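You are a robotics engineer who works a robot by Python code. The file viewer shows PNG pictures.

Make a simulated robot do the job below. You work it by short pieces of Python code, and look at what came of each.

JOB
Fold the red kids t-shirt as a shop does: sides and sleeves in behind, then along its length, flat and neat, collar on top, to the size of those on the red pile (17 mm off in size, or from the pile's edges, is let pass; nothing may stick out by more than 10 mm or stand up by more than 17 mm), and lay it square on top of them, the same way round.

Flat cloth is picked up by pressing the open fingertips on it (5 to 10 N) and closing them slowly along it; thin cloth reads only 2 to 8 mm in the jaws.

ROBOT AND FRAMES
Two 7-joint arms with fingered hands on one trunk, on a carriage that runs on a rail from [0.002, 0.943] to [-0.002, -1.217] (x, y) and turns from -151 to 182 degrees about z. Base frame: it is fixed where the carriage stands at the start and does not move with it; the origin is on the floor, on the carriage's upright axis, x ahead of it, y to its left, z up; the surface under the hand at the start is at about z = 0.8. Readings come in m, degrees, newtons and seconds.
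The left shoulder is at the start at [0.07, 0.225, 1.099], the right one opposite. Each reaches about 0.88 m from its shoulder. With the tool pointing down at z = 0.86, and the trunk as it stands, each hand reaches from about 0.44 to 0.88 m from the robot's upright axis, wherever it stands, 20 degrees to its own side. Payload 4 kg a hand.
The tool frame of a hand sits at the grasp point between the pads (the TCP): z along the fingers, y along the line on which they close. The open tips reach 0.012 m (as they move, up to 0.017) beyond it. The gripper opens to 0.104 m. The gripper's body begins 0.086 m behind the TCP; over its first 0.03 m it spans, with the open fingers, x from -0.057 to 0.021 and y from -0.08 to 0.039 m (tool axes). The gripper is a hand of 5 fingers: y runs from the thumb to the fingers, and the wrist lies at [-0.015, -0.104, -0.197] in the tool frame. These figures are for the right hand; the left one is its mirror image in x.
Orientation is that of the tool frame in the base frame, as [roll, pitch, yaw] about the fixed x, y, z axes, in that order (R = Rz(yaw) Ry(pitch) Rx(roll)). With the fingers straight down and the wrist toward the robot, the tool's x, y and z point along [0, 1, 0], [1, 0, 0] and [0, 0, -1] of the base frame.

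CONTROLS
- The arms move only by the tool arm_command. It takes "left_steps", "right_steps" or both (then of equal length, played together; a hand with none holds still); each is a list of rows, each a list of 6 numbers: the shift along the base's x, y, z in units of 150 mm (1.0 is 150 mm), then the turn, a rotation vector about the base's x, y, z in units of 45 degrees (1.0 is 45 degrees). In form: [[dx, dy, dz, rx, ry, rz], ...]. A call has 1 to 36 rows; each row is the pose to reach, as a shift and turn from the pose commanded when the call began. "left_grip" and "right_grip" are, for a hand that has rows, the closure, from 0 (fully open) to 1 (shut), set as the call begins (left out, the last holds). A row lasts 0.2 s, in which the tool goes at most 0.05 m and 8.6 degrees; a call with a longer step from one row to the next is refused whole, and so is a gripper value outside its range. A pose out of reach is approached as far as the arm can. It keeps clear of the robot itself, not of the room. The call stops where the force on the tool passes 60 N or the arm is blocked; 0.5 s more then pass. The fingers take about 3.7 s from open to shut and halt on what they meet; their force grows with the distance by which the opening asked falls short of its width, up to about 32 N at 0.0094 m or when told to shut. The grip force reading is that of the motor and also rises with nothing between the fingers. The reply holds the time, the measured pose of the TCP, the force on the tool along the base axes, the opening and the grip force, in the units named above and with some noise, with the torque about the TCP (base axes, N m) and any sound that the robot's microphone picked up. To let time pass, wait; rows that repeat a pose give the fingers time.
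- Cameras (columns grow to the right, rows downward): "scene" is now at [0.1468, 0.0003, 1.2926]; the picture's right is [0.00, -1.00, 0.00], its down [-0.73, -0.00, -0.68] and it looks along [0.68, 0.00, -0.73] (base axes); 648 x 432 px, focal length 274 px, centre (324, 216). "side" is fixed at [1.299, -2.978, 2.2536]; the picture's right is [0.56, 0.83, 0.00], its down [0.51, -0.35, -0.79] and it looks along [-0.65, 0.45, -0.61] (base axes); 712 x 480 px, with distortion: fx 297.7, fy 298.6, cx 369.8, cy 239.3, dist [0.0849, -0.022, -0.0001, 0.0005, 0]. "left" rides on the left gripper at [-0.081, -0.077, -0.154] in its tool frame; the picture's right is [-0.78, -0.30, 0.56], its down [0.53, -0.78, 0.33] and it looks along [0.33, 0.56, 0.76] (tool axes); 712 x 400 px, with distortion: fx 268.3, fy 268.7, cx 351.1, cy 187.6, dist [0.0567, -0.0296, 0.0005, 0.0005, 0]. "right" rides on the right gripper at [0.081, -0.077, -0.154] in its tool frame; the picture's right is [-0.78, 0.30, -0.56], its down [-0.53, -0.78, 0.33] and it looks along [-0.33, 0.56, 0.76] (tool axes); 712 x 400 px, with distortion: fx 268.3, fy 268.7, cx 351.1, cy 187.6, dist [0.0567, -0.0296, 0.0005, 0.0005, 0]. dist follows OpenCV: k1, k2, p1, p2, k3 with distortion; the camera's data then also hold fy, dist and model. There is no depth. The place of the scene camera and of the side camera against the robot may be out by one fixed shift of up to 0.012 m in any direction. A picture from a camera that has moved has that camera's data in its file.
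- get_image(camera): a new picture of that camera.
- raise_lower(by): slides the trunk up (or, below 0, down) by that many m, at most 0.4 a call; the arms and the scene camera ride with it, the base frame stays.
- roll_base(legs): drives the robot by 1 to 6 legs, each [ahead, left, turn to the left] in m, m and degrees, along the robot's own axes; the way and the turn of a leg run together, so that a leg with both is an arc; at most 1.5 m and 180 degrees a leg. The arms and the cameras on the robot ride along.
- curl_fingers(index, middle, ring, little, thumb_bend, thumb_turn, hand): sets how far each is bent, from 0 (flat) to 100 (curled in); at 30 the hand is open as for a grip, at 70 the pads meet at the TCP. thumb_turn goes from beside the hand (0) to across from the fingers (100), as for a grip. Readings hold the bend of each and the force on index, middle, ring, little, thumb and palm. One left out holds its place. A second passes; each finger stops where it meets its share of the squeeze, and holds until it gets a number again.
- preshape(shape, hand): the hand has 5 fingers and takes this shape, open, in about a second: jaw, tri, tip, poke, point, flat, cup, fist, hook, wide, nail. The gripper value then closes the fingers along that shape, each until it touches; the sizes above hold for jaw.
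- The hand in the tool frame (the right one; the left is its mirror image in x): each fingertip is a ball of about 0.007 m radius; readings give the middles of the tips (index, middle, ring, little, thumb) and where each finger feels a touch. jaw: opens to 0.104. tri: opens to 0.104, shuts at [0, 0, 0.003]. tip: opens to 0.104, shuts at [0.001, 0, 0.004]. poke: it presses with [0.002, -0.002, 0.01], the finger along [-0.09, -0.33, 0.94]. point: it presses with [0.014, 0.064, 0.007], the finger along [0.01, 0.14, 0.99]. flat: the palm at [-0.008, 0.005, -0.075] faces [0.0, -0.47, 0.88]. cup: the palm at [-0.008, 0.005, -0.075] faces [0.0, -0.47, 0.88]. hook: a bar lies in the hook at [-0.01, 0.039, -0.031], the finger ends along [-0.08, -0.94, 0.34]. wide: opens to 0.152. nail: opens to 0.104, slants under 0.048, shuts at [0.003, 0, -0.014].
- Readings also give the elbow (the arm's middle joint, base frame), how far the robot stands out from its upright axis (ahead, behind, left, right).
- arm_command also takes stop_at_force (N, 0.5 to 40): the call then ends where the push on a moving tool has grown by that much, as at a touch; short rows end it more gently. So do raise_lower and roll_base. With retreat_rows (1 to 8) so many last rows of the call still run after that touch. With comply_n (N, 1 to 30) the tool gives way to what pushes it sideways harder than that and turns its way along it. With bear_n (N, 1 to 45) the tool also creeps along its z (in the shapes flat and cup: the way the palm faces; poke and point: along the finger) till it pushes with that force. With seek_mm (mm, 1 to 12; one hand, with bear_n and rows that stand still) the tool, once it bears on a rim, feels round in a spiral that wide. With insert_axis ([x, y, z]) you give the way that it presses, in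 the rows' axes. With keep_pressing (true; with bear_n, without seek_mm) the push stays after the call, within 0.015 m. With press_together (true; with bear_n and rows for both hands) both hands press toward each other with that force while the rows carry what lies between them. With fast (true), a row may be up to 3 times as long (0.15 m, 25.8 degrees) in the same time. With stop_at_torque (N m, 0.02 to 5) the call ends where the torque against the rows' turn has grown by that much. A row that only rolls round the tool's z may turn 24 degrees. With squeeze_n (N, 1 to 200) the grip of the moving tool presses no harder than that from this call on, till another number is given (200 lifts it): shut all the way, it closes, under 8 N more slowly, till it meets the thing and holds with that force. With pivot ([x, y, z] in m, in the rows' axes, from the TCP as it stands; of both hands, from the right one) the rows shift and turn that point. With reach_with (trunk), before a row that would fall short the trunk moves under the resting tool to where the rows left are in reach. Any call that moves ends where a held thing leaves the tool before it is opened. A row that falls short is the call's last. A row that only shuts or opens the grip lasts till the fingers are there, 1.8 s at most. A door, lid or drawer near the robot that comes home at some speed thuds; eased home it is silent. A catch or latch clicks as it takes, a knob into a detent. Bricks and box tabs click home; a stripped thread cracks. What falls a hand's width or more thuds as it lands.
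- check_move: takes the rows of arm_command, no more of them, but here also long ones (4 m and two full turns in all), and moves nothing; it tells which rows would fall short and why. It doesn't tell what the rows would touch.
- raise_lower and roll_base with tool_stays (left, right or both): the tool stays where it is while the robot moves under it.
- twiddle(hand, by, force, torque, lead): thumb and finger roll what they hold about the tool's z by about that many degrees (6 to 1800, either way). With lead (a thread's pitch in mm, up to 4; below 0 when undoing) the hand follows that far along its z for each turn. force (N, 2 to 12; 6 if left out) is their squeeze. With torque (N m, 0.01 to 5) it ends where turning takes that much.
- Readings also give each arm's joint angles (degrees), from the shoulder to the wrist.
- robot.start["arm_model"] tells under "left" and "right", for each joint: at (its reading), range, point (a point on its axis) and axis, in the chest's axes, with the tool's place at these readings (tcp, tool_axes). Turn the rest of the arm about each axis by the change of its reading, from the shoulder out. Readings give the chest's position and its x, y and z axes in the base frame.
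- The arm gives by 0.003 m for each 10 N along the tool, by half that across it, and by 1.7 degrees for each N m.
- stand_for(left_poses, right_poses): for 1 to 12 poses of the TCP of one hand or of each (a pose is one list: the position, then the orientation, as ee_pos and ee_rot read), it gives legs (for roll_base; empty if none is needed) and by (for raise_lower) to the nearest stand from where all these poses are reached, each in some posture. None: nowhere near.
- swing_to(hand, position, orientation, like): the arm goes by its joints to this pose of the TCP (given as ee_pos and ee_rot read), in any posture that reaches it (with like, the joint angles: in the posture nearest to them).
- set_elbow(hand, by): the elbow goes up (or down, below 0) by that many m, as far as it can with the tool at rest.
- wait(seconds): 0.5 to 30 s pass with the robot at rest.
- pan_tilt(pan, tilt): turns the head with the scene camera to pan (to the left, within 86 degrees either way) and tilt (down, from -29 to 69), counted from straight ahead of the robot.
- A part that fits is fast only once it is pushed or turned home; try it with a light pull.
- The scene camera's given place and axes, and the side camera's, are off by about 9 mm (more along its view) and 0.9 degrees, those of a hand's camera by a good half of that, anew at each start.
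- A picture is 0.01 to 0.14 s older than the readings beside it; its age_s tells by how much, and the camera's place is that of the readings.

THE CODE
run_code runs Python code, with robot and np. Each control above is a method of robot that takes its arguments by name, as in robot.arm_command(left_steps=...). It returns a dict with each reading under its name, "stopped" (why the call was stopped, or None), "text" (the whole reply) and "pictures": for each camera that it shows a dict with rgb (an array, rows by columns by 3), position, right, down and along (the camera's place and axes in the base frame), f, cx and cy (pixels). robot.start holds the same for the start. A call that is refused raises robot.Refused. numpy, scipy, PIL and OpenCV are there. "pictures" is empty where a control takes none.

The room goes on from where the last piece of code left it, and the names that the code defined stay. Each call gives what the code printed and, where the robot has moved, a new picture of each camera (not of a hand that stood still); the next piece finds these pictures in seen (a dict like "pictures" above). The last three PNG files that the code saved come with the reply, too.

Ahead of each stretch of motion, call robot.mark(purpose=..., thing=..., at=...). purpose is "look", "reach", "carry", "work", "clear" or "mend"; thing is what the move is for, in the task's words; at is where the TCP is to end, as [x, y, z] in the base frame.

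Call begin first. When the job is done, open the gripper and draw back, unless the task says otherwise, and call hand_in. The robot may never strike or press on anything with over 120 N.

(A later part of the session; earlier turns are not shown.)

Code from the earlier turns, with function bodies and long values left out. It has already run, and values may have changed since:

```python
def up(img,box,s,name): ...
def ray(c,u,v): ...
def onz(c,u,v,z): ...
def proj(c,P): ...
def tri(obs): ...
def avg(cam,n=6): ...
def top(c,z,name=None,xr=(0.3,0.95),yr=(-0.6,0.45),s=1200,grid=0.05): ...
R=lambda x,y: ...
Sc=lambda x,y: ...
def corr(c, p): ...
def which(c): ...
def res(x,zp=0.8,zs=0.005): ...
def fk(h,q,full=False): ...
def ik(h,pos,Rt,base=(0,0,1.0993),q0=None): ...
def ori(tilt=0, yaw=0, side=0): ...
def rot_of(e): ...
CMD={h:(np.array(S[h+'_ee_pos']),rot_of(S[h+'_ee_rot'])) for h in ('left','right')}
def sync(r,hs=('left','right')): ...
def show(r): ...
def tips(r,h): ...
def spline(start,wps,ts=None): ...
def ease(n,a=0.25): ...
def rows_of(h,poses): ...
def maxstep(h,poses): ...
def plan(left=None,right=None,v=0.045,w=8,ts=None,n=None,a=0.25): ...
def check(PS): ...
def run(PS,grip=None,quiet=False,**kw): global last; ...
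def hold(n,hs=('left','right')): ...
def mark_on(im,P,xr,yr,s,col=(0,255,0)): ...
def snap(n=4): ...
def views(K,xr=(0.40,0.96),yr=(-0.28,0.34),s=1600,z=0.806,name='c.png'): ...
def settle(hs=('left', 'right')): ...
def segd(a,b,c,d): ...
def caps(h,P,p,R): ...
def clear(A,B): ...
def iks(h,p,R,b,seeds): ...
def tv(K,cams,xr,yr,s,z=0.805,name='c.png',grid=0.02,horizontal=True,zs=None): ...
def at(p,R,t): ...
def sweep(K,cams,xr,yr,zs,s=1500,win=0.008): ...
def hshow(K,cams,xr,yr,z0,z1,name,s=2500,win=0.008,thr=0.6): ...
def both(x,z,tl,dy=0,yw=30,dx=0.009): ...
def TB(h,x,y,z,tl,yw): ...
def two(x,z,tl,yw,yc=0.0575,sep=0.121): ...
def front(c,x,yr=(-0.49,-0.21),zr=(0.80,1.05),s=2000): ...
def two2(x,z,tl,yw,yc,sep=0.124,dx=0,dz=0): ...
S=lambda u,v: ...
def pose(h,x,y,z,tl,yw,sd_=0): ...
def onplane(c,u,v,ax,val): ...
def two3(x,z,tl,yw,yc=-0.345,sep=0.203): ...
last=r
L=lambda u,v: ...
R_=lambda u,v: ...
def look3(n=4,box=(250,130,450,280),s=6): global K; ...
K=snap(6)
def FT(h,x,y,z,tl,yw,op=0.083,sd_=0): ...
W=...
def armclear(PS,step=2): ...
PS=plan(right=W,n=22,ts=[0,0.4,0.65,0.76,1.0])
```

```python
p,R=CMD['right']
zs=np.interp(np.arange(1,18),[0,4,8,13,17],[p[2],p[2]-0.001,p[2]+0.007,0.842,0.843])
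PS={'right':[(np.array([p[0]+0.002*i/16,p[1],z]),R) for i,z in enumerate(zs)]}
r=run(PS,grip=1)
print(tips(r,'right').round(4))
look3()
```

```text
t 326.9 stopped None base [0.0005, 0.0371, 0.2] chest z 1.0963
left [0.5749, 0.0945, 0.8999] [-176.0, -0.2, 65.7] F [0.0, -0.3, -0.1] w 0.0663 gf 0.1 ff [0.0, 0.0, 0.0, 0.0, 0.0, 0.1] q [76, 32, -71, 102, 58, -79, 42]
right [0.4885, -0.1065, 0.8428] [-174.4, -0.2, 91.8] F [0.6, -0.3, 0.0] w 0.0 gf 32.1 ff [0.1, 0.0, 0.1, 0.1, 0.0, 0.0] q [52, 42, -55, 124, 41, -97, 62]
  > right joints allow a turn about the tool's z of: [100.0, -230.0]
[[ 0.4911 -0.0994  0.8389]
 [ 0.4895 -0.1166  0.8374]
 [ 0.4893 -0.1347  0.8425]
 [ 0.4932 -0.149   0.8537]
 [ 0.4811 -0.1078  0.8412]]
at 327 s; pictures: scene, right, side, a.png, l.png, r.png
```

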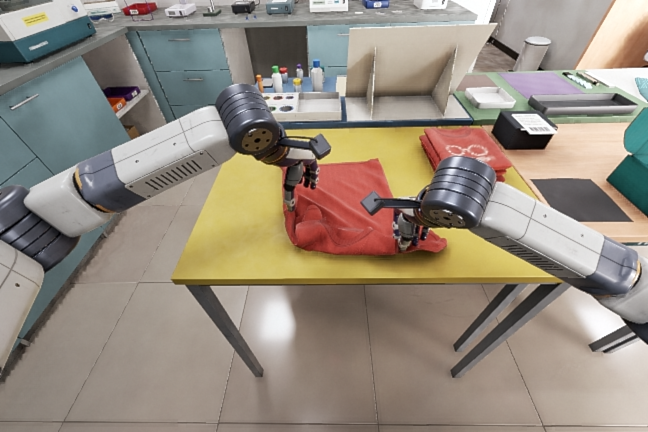

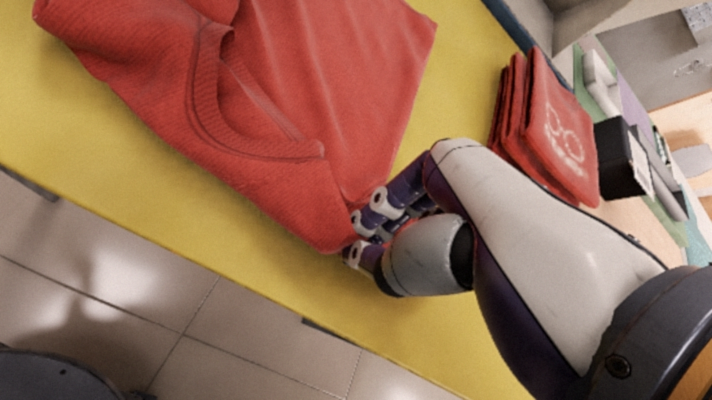

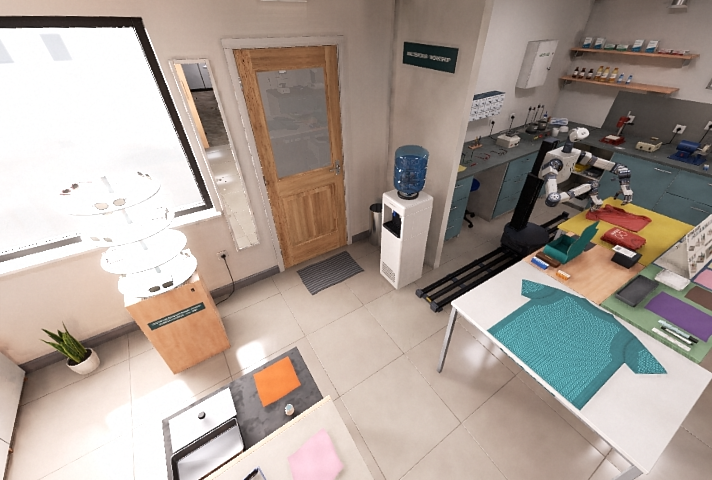

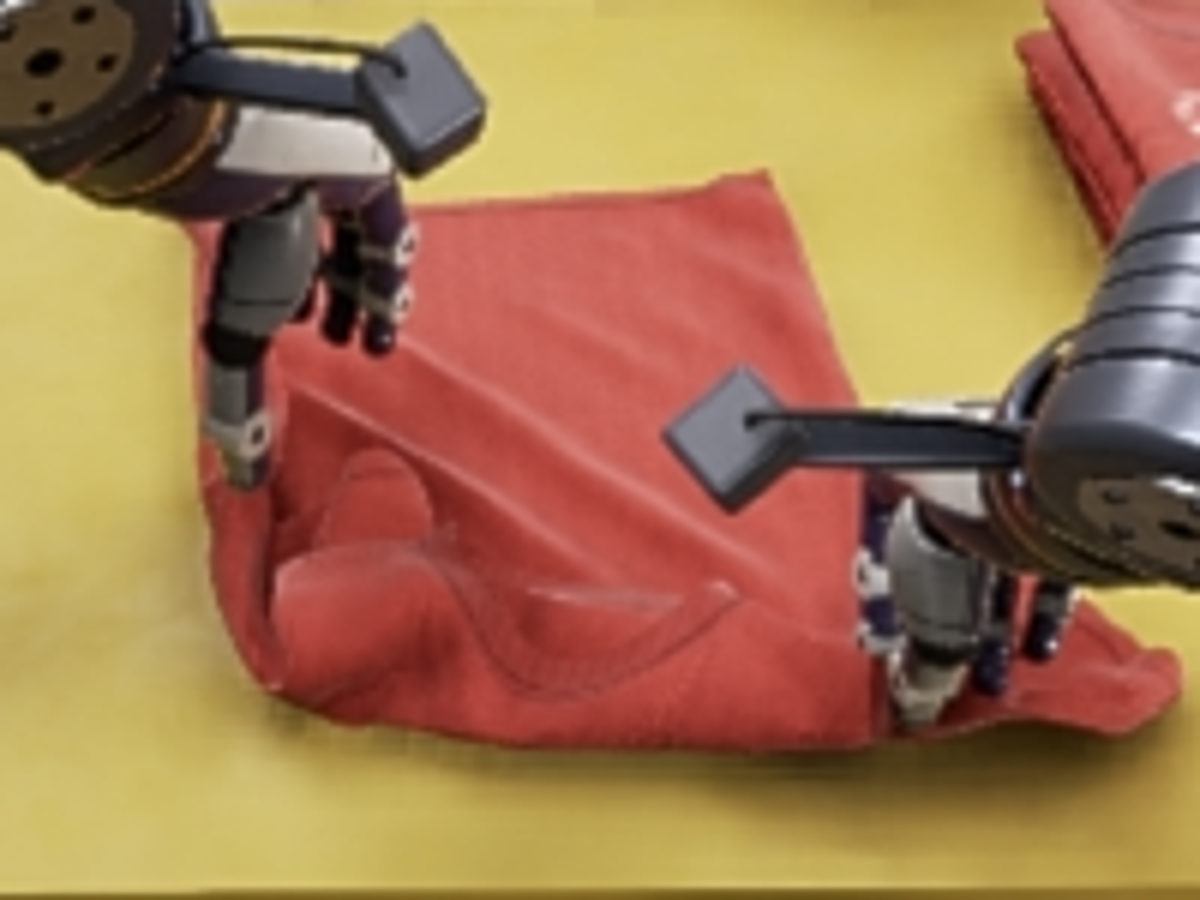

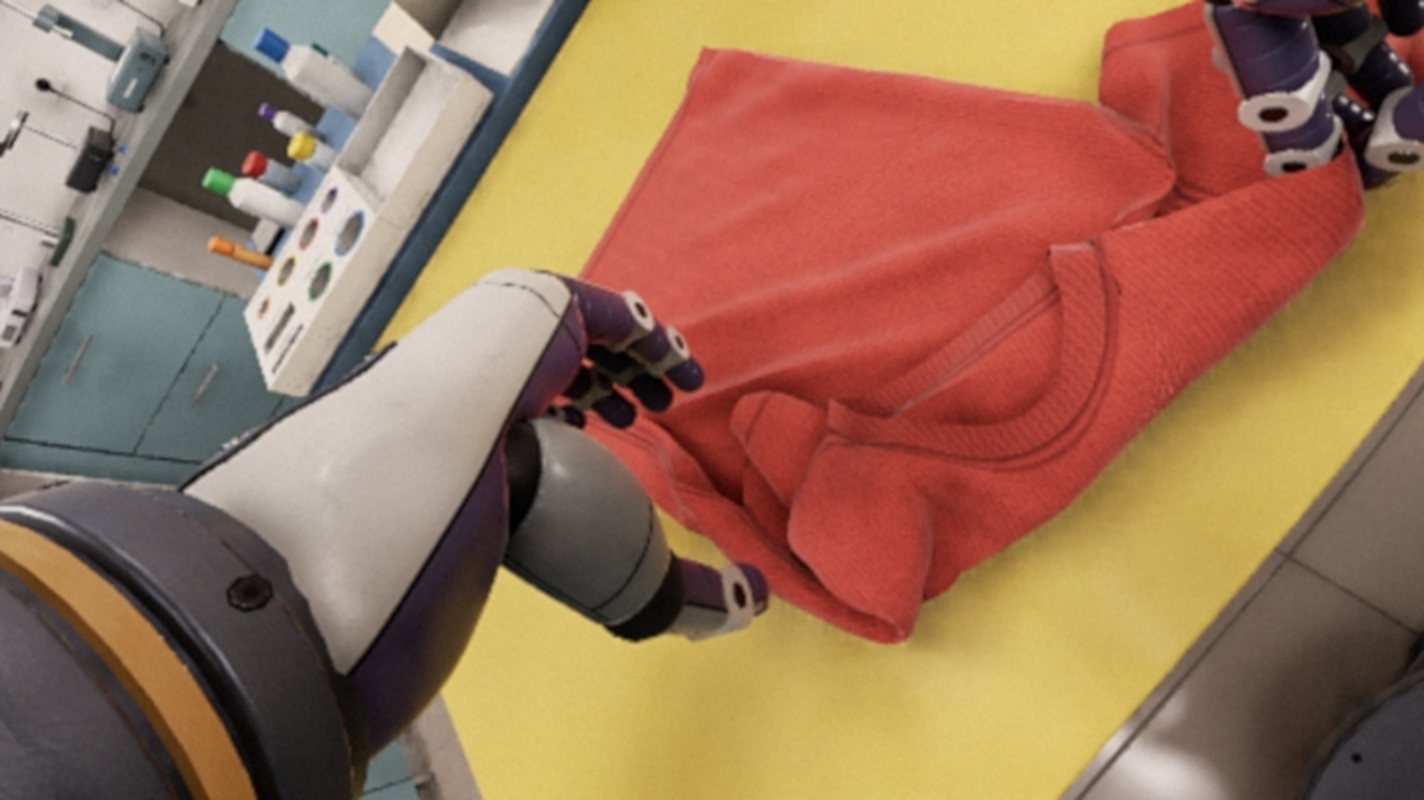

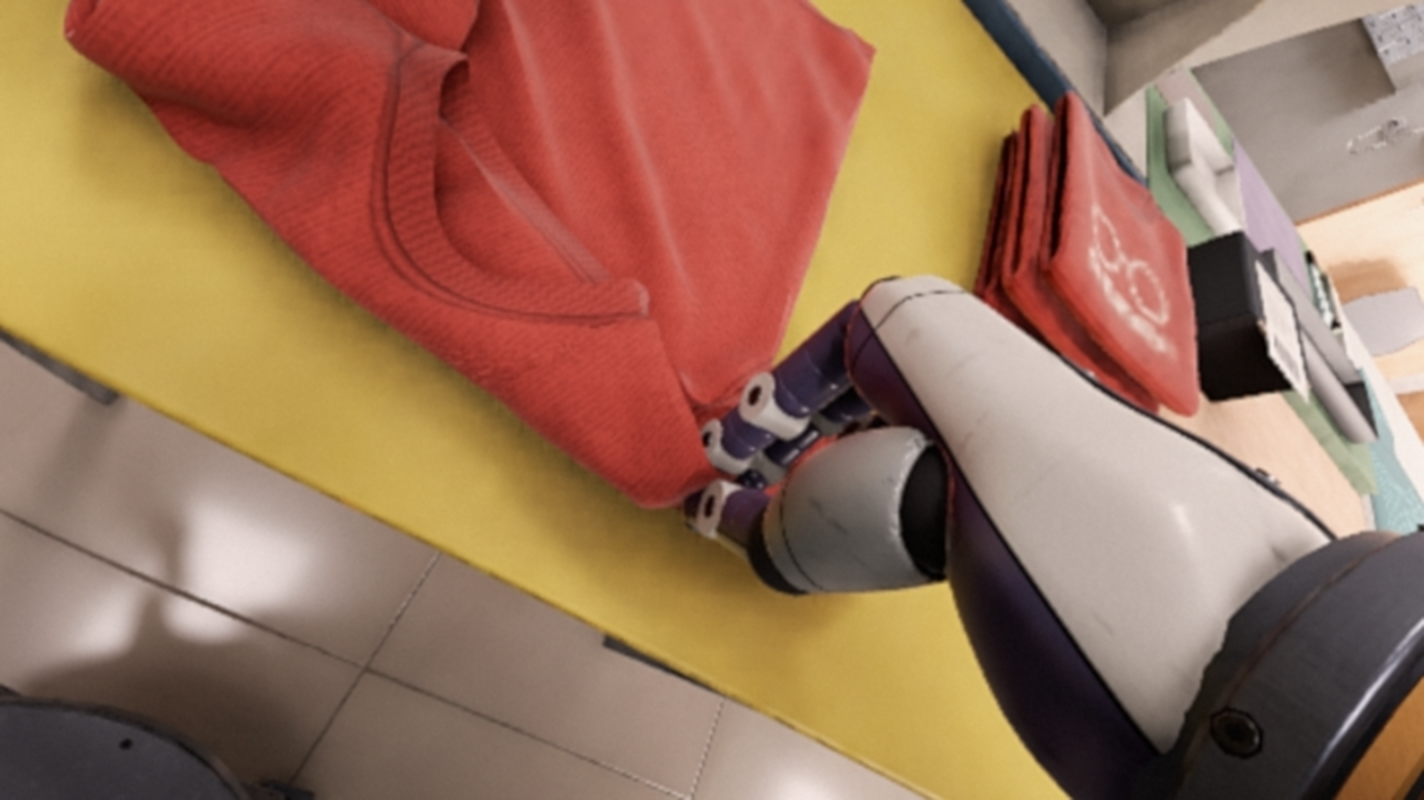

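```python
robot.mark(purpose="mend",thing="right shoulder of the red t-shirt",at=[0.525,-0.10,0.95])
PS=plan(right=[pose('right',0.50,-0.107,0.89,-5,10),pose('right',0.525,-0.10,0.95,-2,22)],v=0.025)
print(armclear(PS));check(PS)
r=run(PS)
look3()
```

```text
[np.float64(0.056), np.float64(0.056), np.float64(0.069), np.float64(0.073)]
6 rows: every row is in reach
right fingertips at the last pose, as now bent (base frame): [[0.525, -0.092, 0.946], [0.53, -0.11, 0.945], [0.535, -0.126, 0.95], [0.543, -0.139, 0.962], [0.519, -0.104, 0.947]]
t 328.5 stopped None base [0.0005, 0.0371, 0.2] chest z 1.0958
left [0.575, 0.0945, 0.9] [-176.0, -0.2, 65.7] F [-0.1, -0.3, -0.2] w 0.0663 gf 0.2 ff [0.0, 0.1, 0.0, 0.1, 0.0, 0.1] q [76, 32, -71, 102, 58, -79, 42]
right [0.5251, -0.0998, 0.95] [-178.0, -0.3, 112.0] F [0.5, -0.6, -0.3] w 0.0 gf 32.5 ff [0.0, 0.0, 0.0, 0.1, 0.0, 0.0] q [64, 41, -48, 118, 59, -93, 39]
  > right joints allow a turn about the tool's z of: [150.0, -200.0]
at 330 s; pictures: scene, right, side, a.png, l.png, r.png
```

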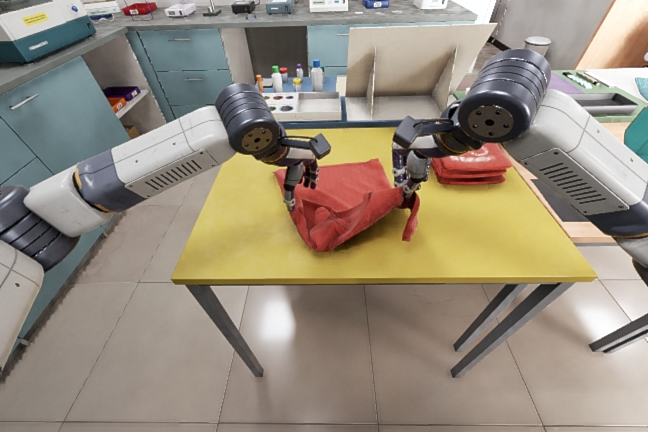

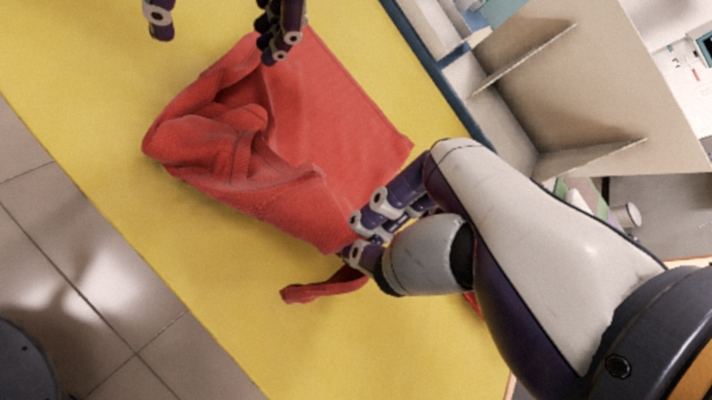

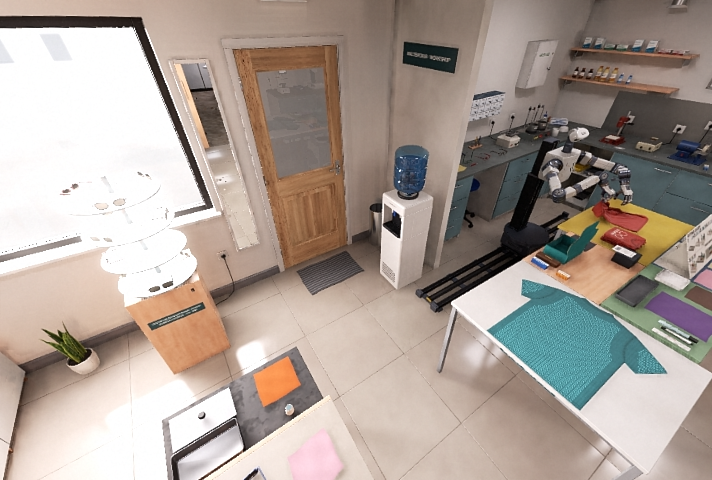

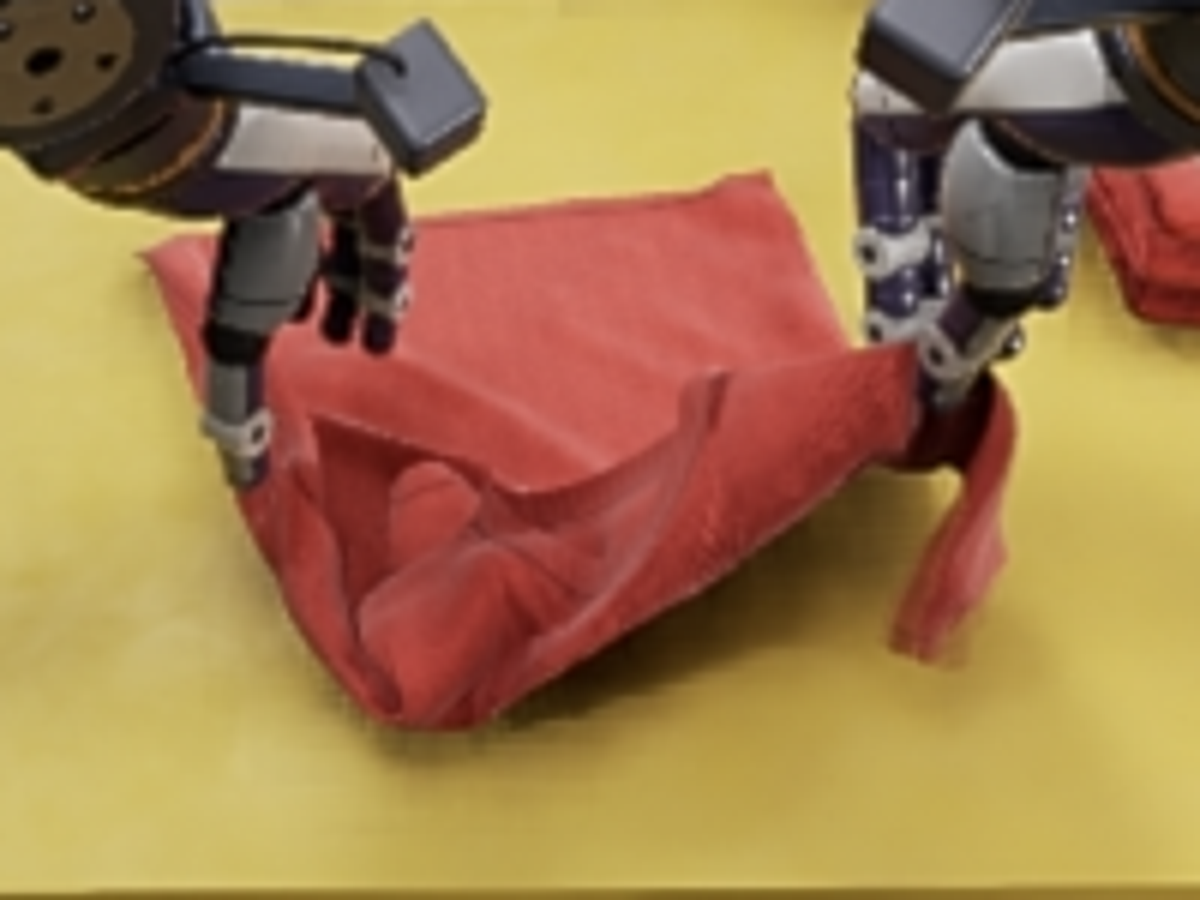

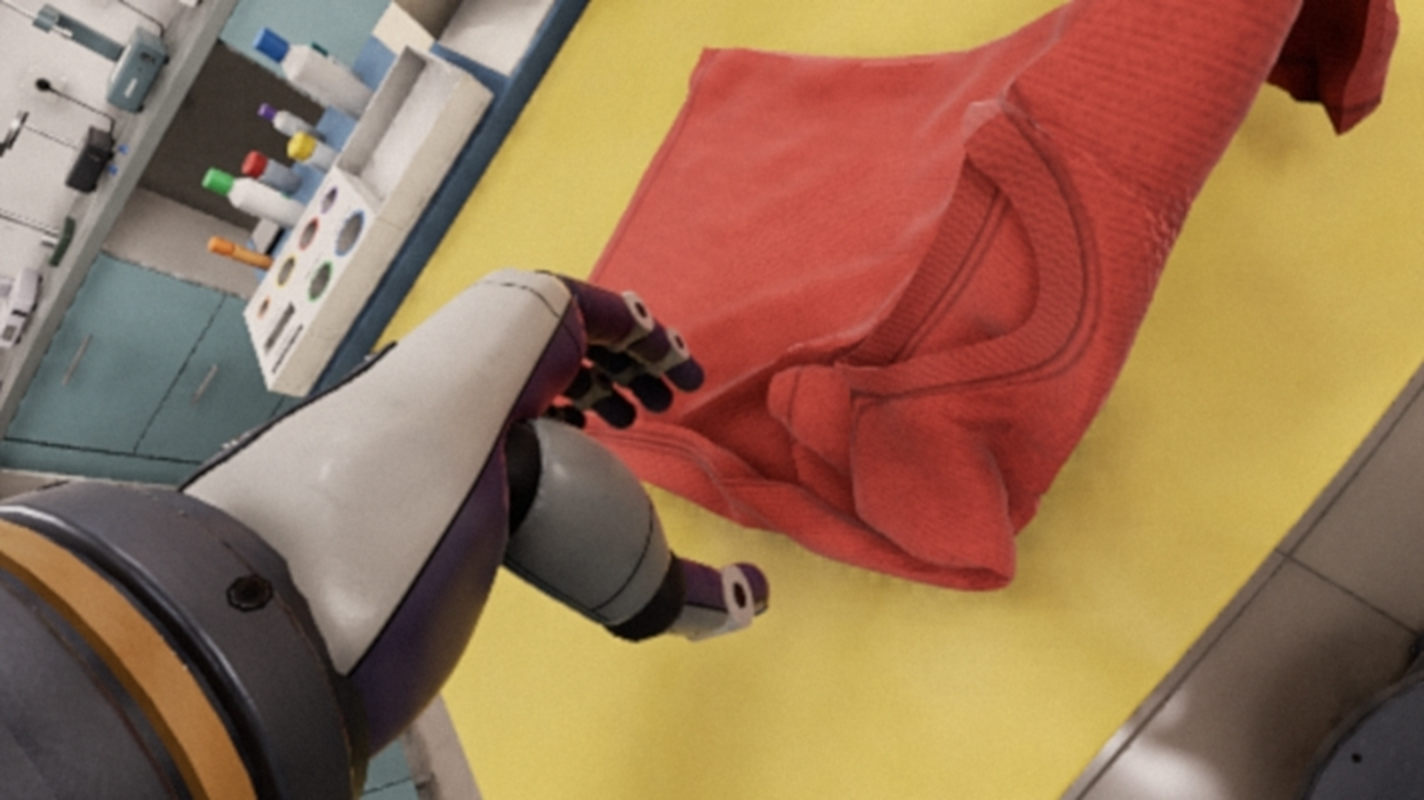

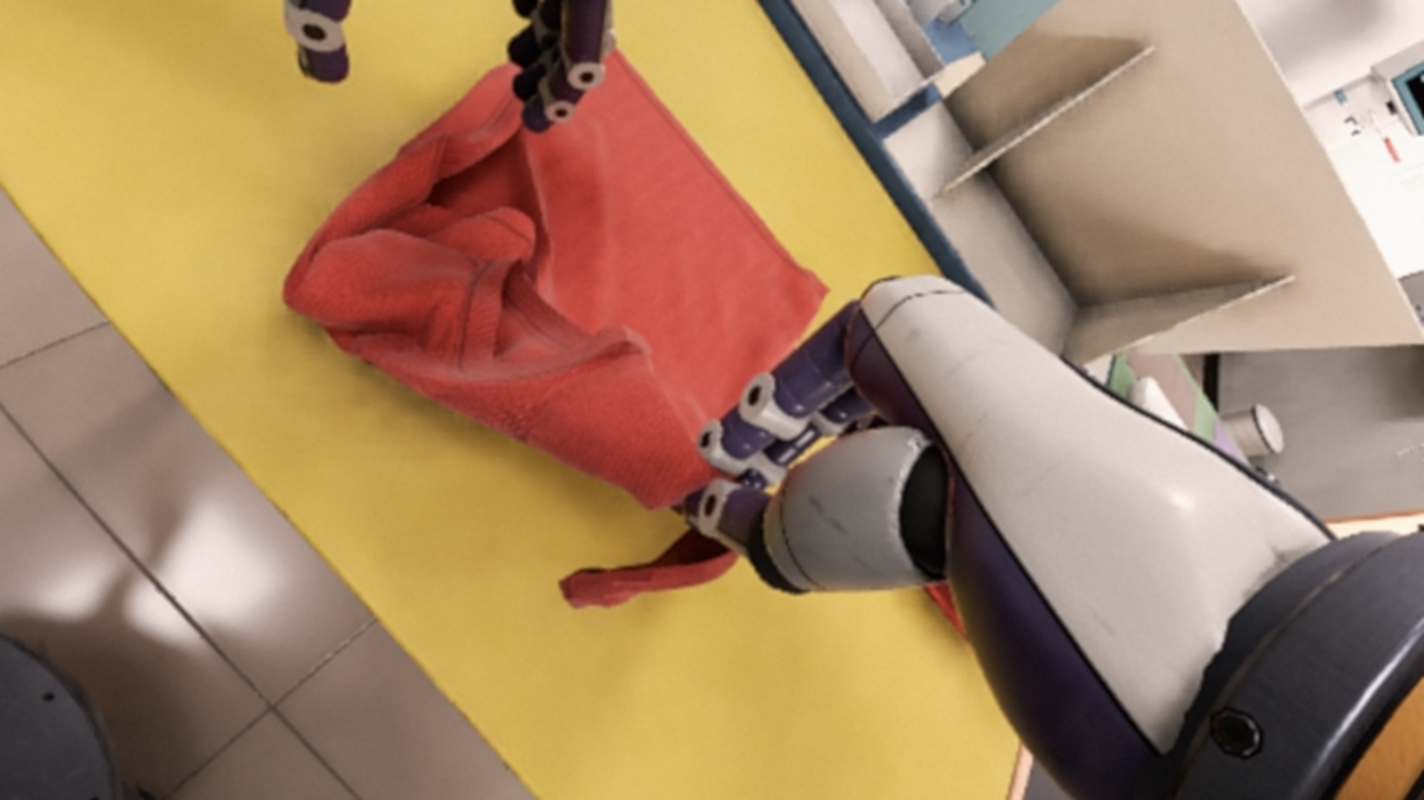

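```python
K=snap(8)
up(K['left']['rgb'],(350,130,530,310),6,'a.png')
up(K['right']['rgb'],(130,50,310,210),6,'b.png')
up(K['scene']['rgb'],(295,185,375,260),12,'c.png')
```

```text
at 330 s; pictures: a.png, b.png, c.png
```

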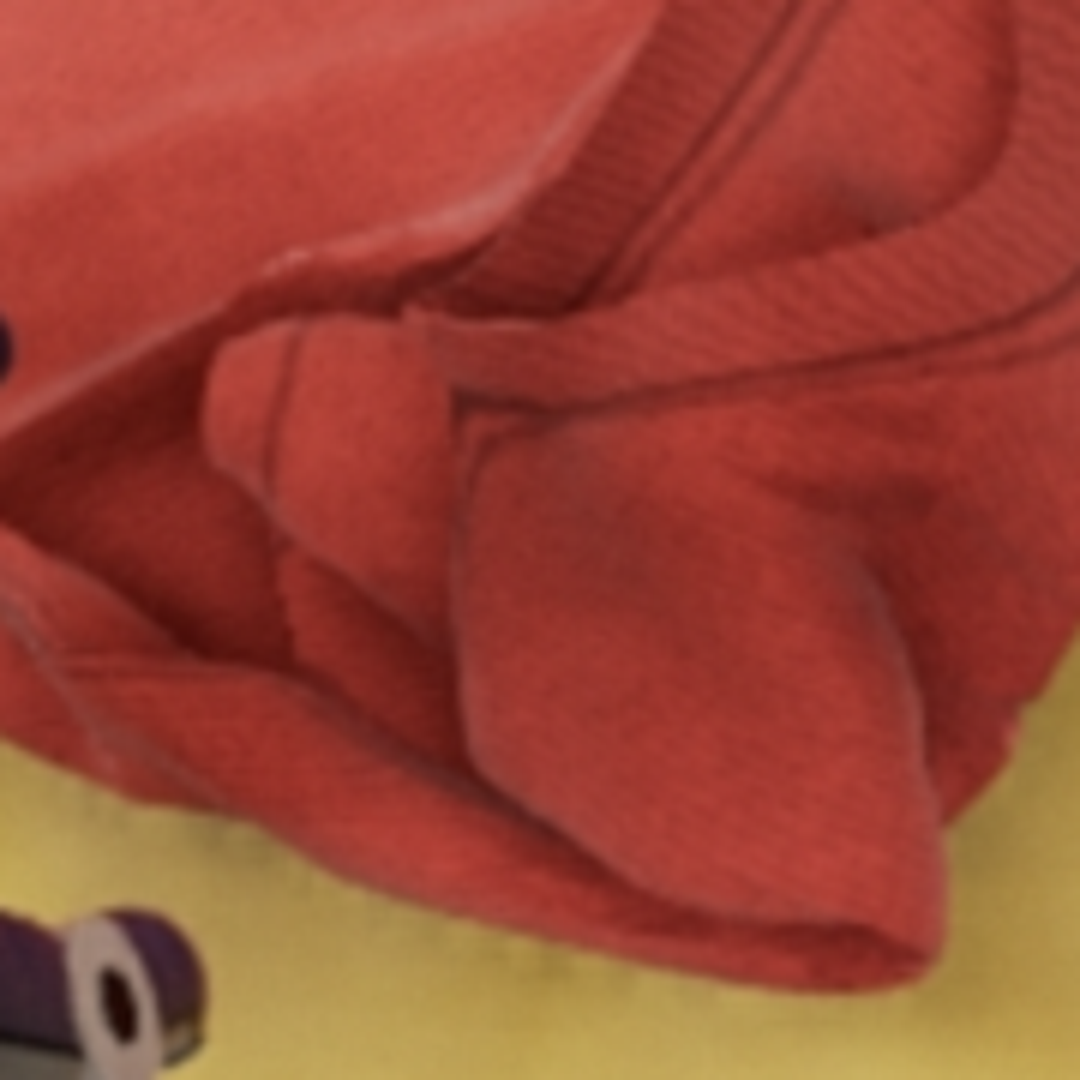

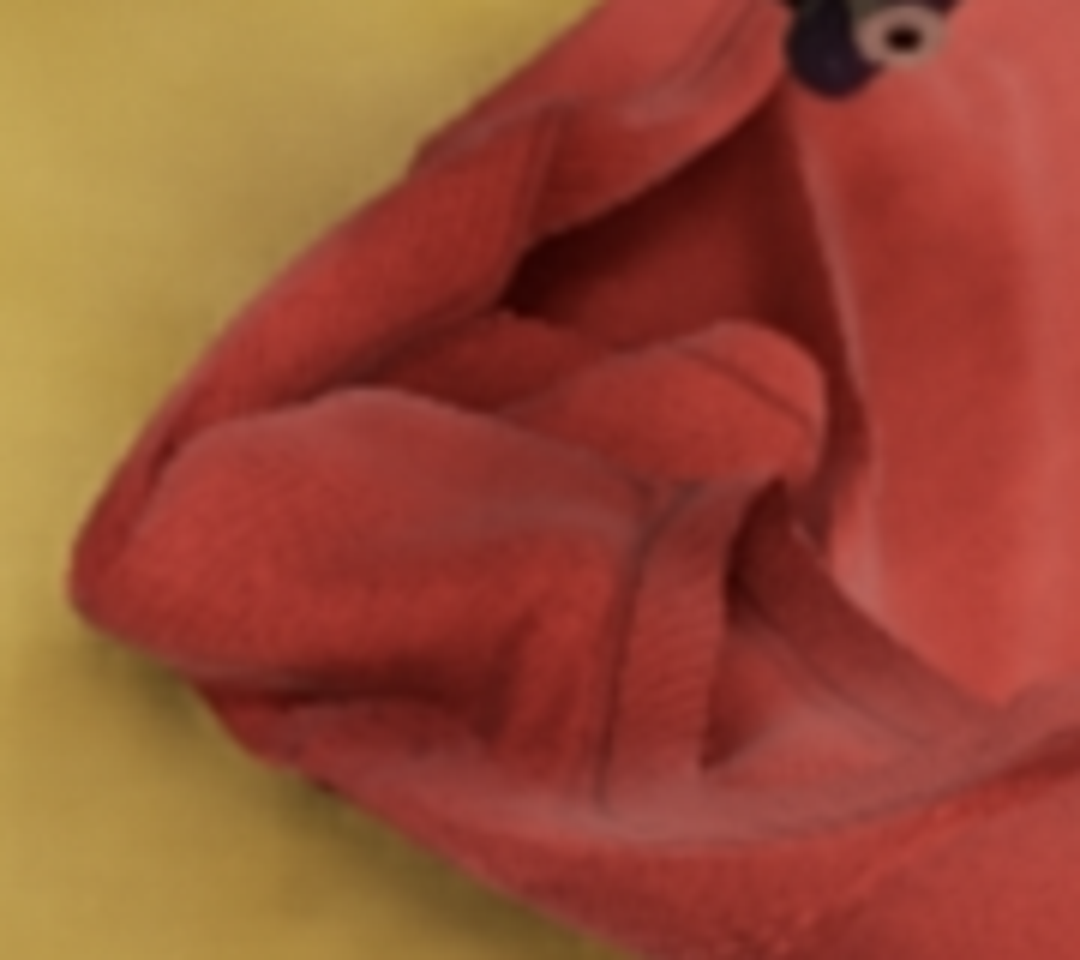

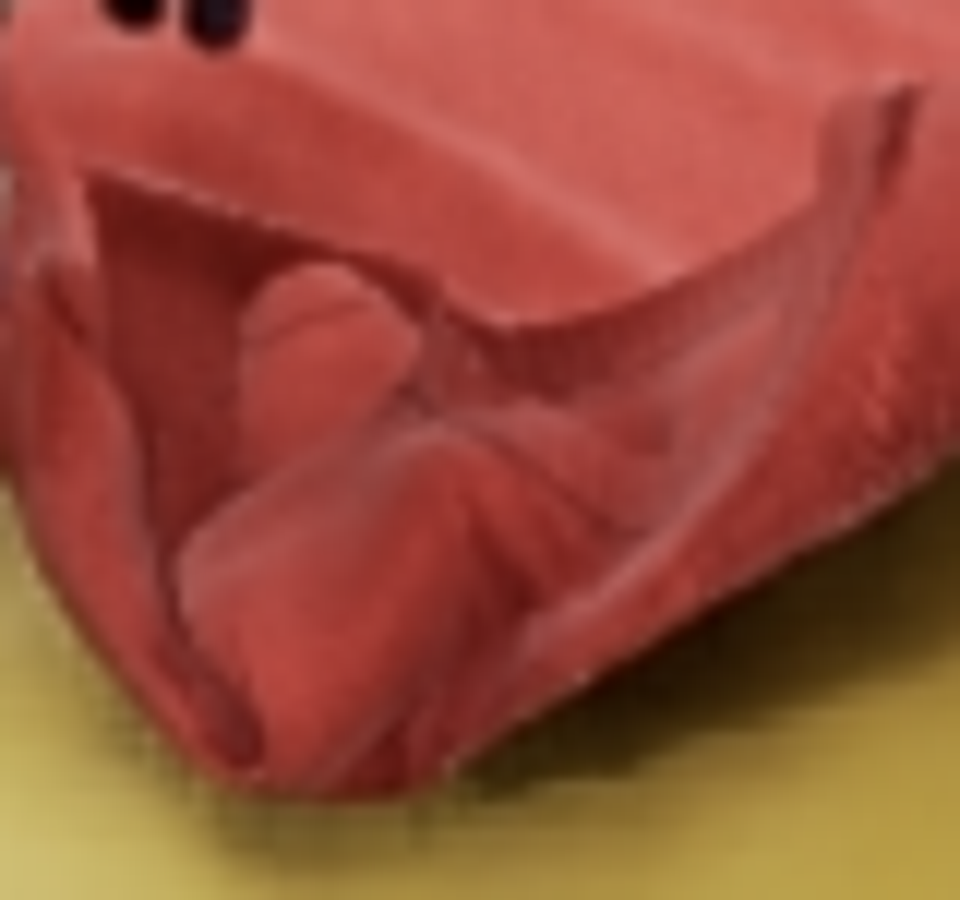

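```python
PS=plan(right=[pose('right',0.535,-0.075,0.99,8,26),pose('right',0.54,-0.06,1.045,22,30)],v=0.025)
print(armclear(PS));check(PS)
r=run(PS)
look3()
```

```text
[np.float64(0.074), np.float64(0.084), np.float64(0.078), np.float64(0.077)]
6 rows: every row is in reach
right fingertips at the last pose, as now bent (base frame): [[0.539, -0.052, 1.042], [0.548, -0.068, 1.041], [0.554, -0.084, 1.045], [0.559, -0.099, 1.057], [0.536, -0.064, 1.04]]
t 331.2 stopped None base [0.0005, 0.0371, 0.2] chest z 1.0958
left [0.575, 0.0945, 0.8998] [-176.0, -0.2, 65.7] F [0.0, -0.5, -0.2] w 0.0663 gf 0.0 ff [0.0, 0.0, 0.0, 0.0, 0.0, 0.0] q [76, 32, -71, 102, 58, -79, 42]
right [0.5401, -0.0603, 1.045] [157.9, -0.3, 119.8] F [0.5, -0.4, -0.2] w 0.0 gf 32.3 ff [0.0, 0.1, 0.1, 0.1, 0.1, 0.0] q [65, 41, -41, 124, 53, -80, 36]
  > right joints allow a turn about the tool's z of: [120.0, -210.0]
at 332 s; pictures: scene, right, side, a.png, l.png, r.png
```

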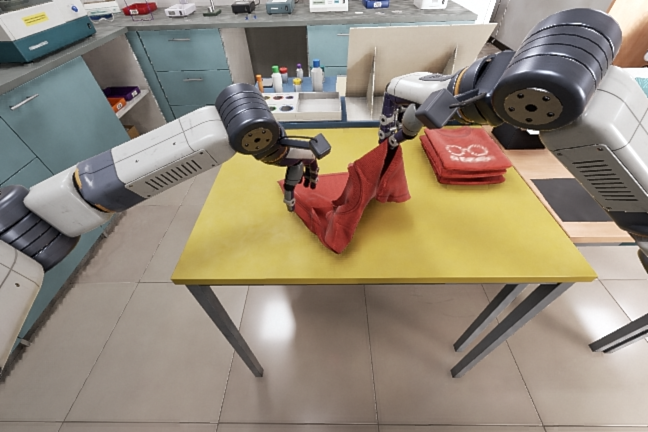

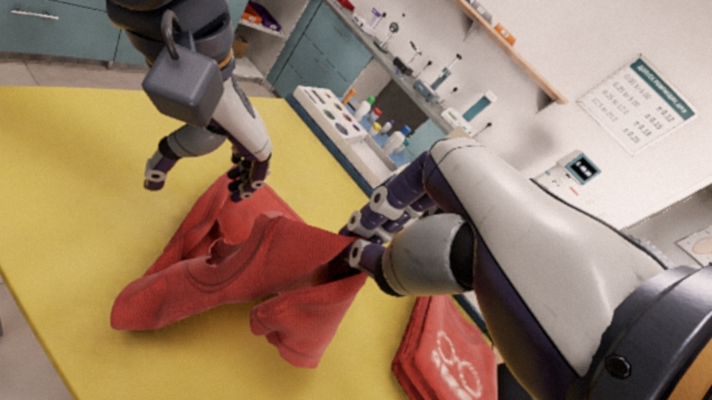

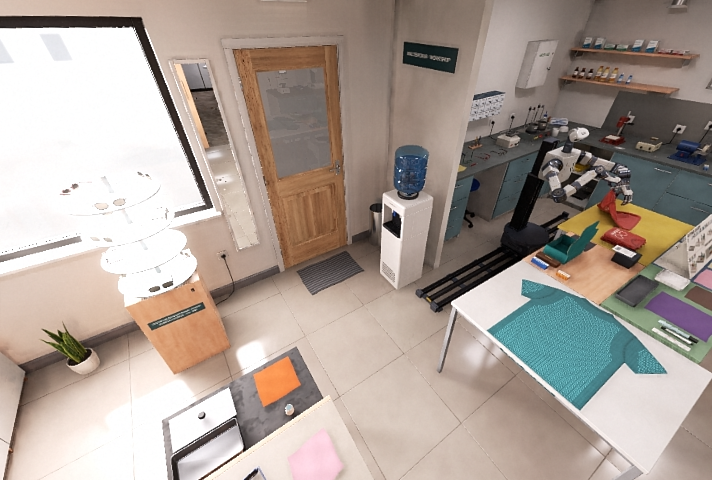

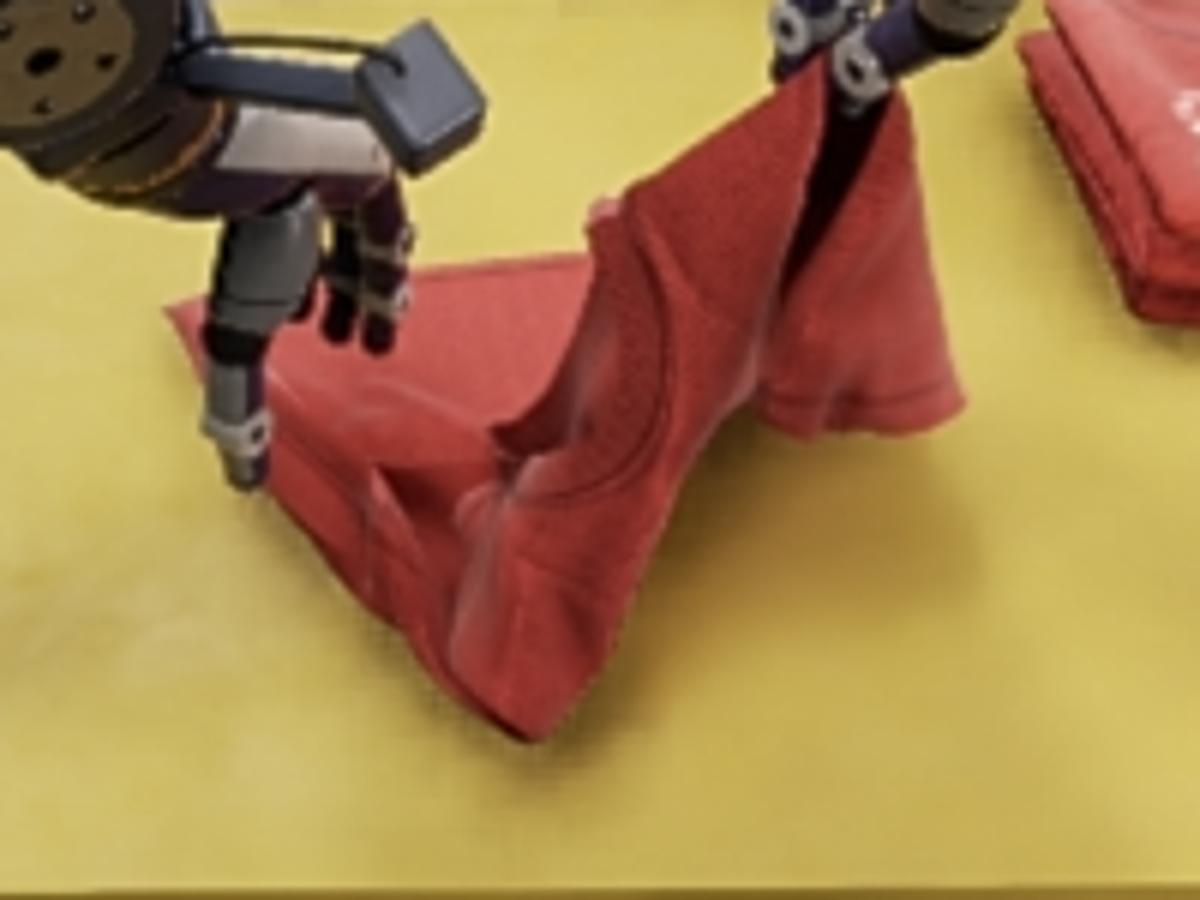

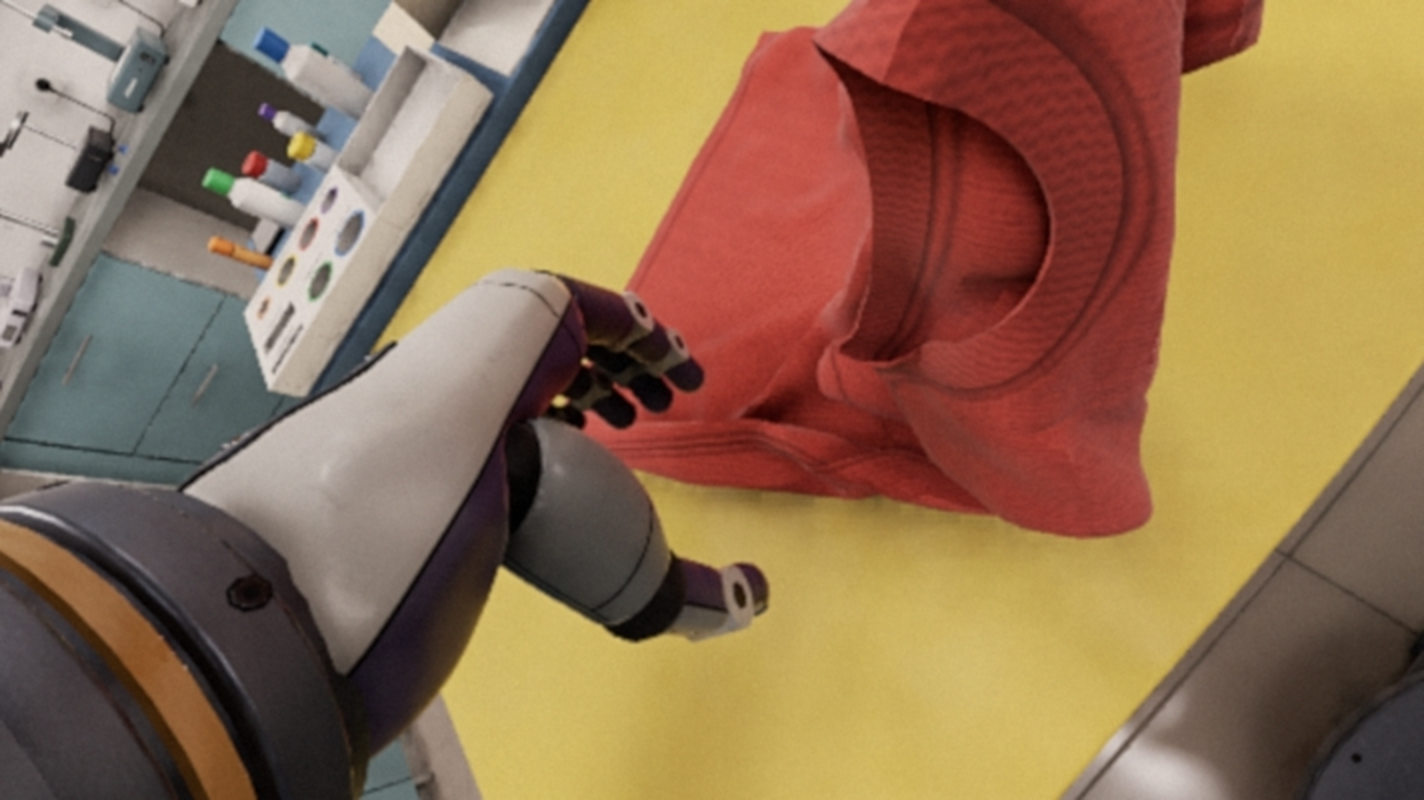

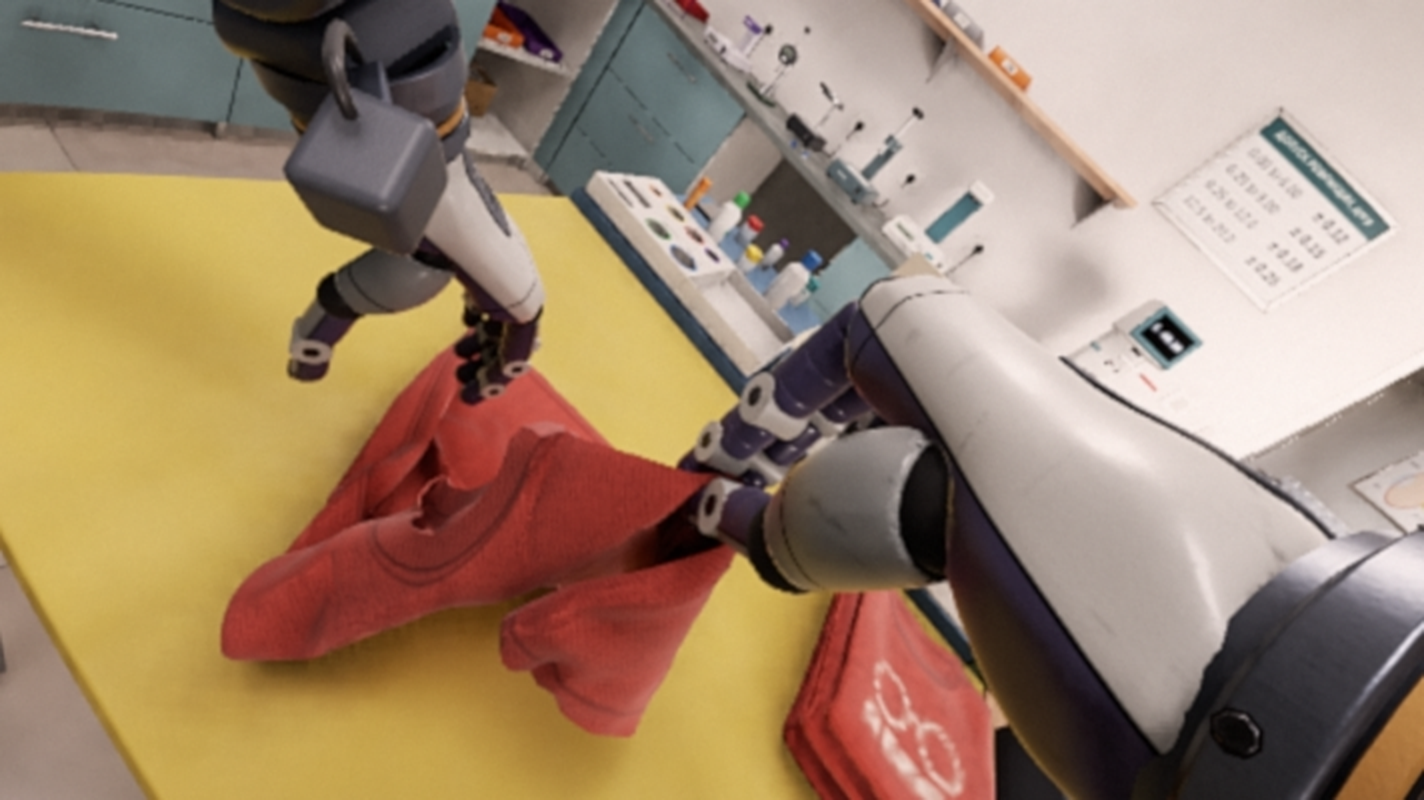

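```python
PS=plan(right=[pose('right',0.565,-0.06,1.10,36,28),pose('right',0.595,-0.06,1.15,50,26)],v=0.025)
print(armclear(PS));check(PS)
r=run(PS)
look3(box=(240,60,440,260),s=5)
```

```text
[np.float64(0.081), np.float64(0.106), np.float64(0.136), np.float64(0.135)]
6 rows: every row is in reach
right fingertips at the last pose, as now bent (base frame): [[0.596, -0.052, 1.149], [0.604, -0.068, 1.148], [0.607, -0.085, 1.15], [0.607, -0.102, 1.159], [0.594, -0.062, 1.143]]
t 333.5 stopped None base [0.0005, 0.0371, 0.2] chest z 1.0958
left [0.5749, 0.0944, 0.9] [-176.0, -0.2, 65.7] F [0.0, -0.5, 0.0] w 0.0663 gf 0.1 ff [0.0, 0.0, 0.0, 0.1, 0.0, 0.1] q [76, 32, -71, 102, 58, -79, 42]
right [0.5951, -0.0601, 1.1504] [130.0, -0.1, 116.0] F [0.6, -0.4, -0.6] w 0.0 gf 32.2 ff [0.0, 0.0, 0.0, 0.1, 0.0, 0.0] q [62, 38, -34, 123, 33, -62, 38]
  > right joints allow a turn about the tool's z of: [70.0, -220.0]
at 336 s; pictures: scene, right, side, a.png, l.png, r.png
```

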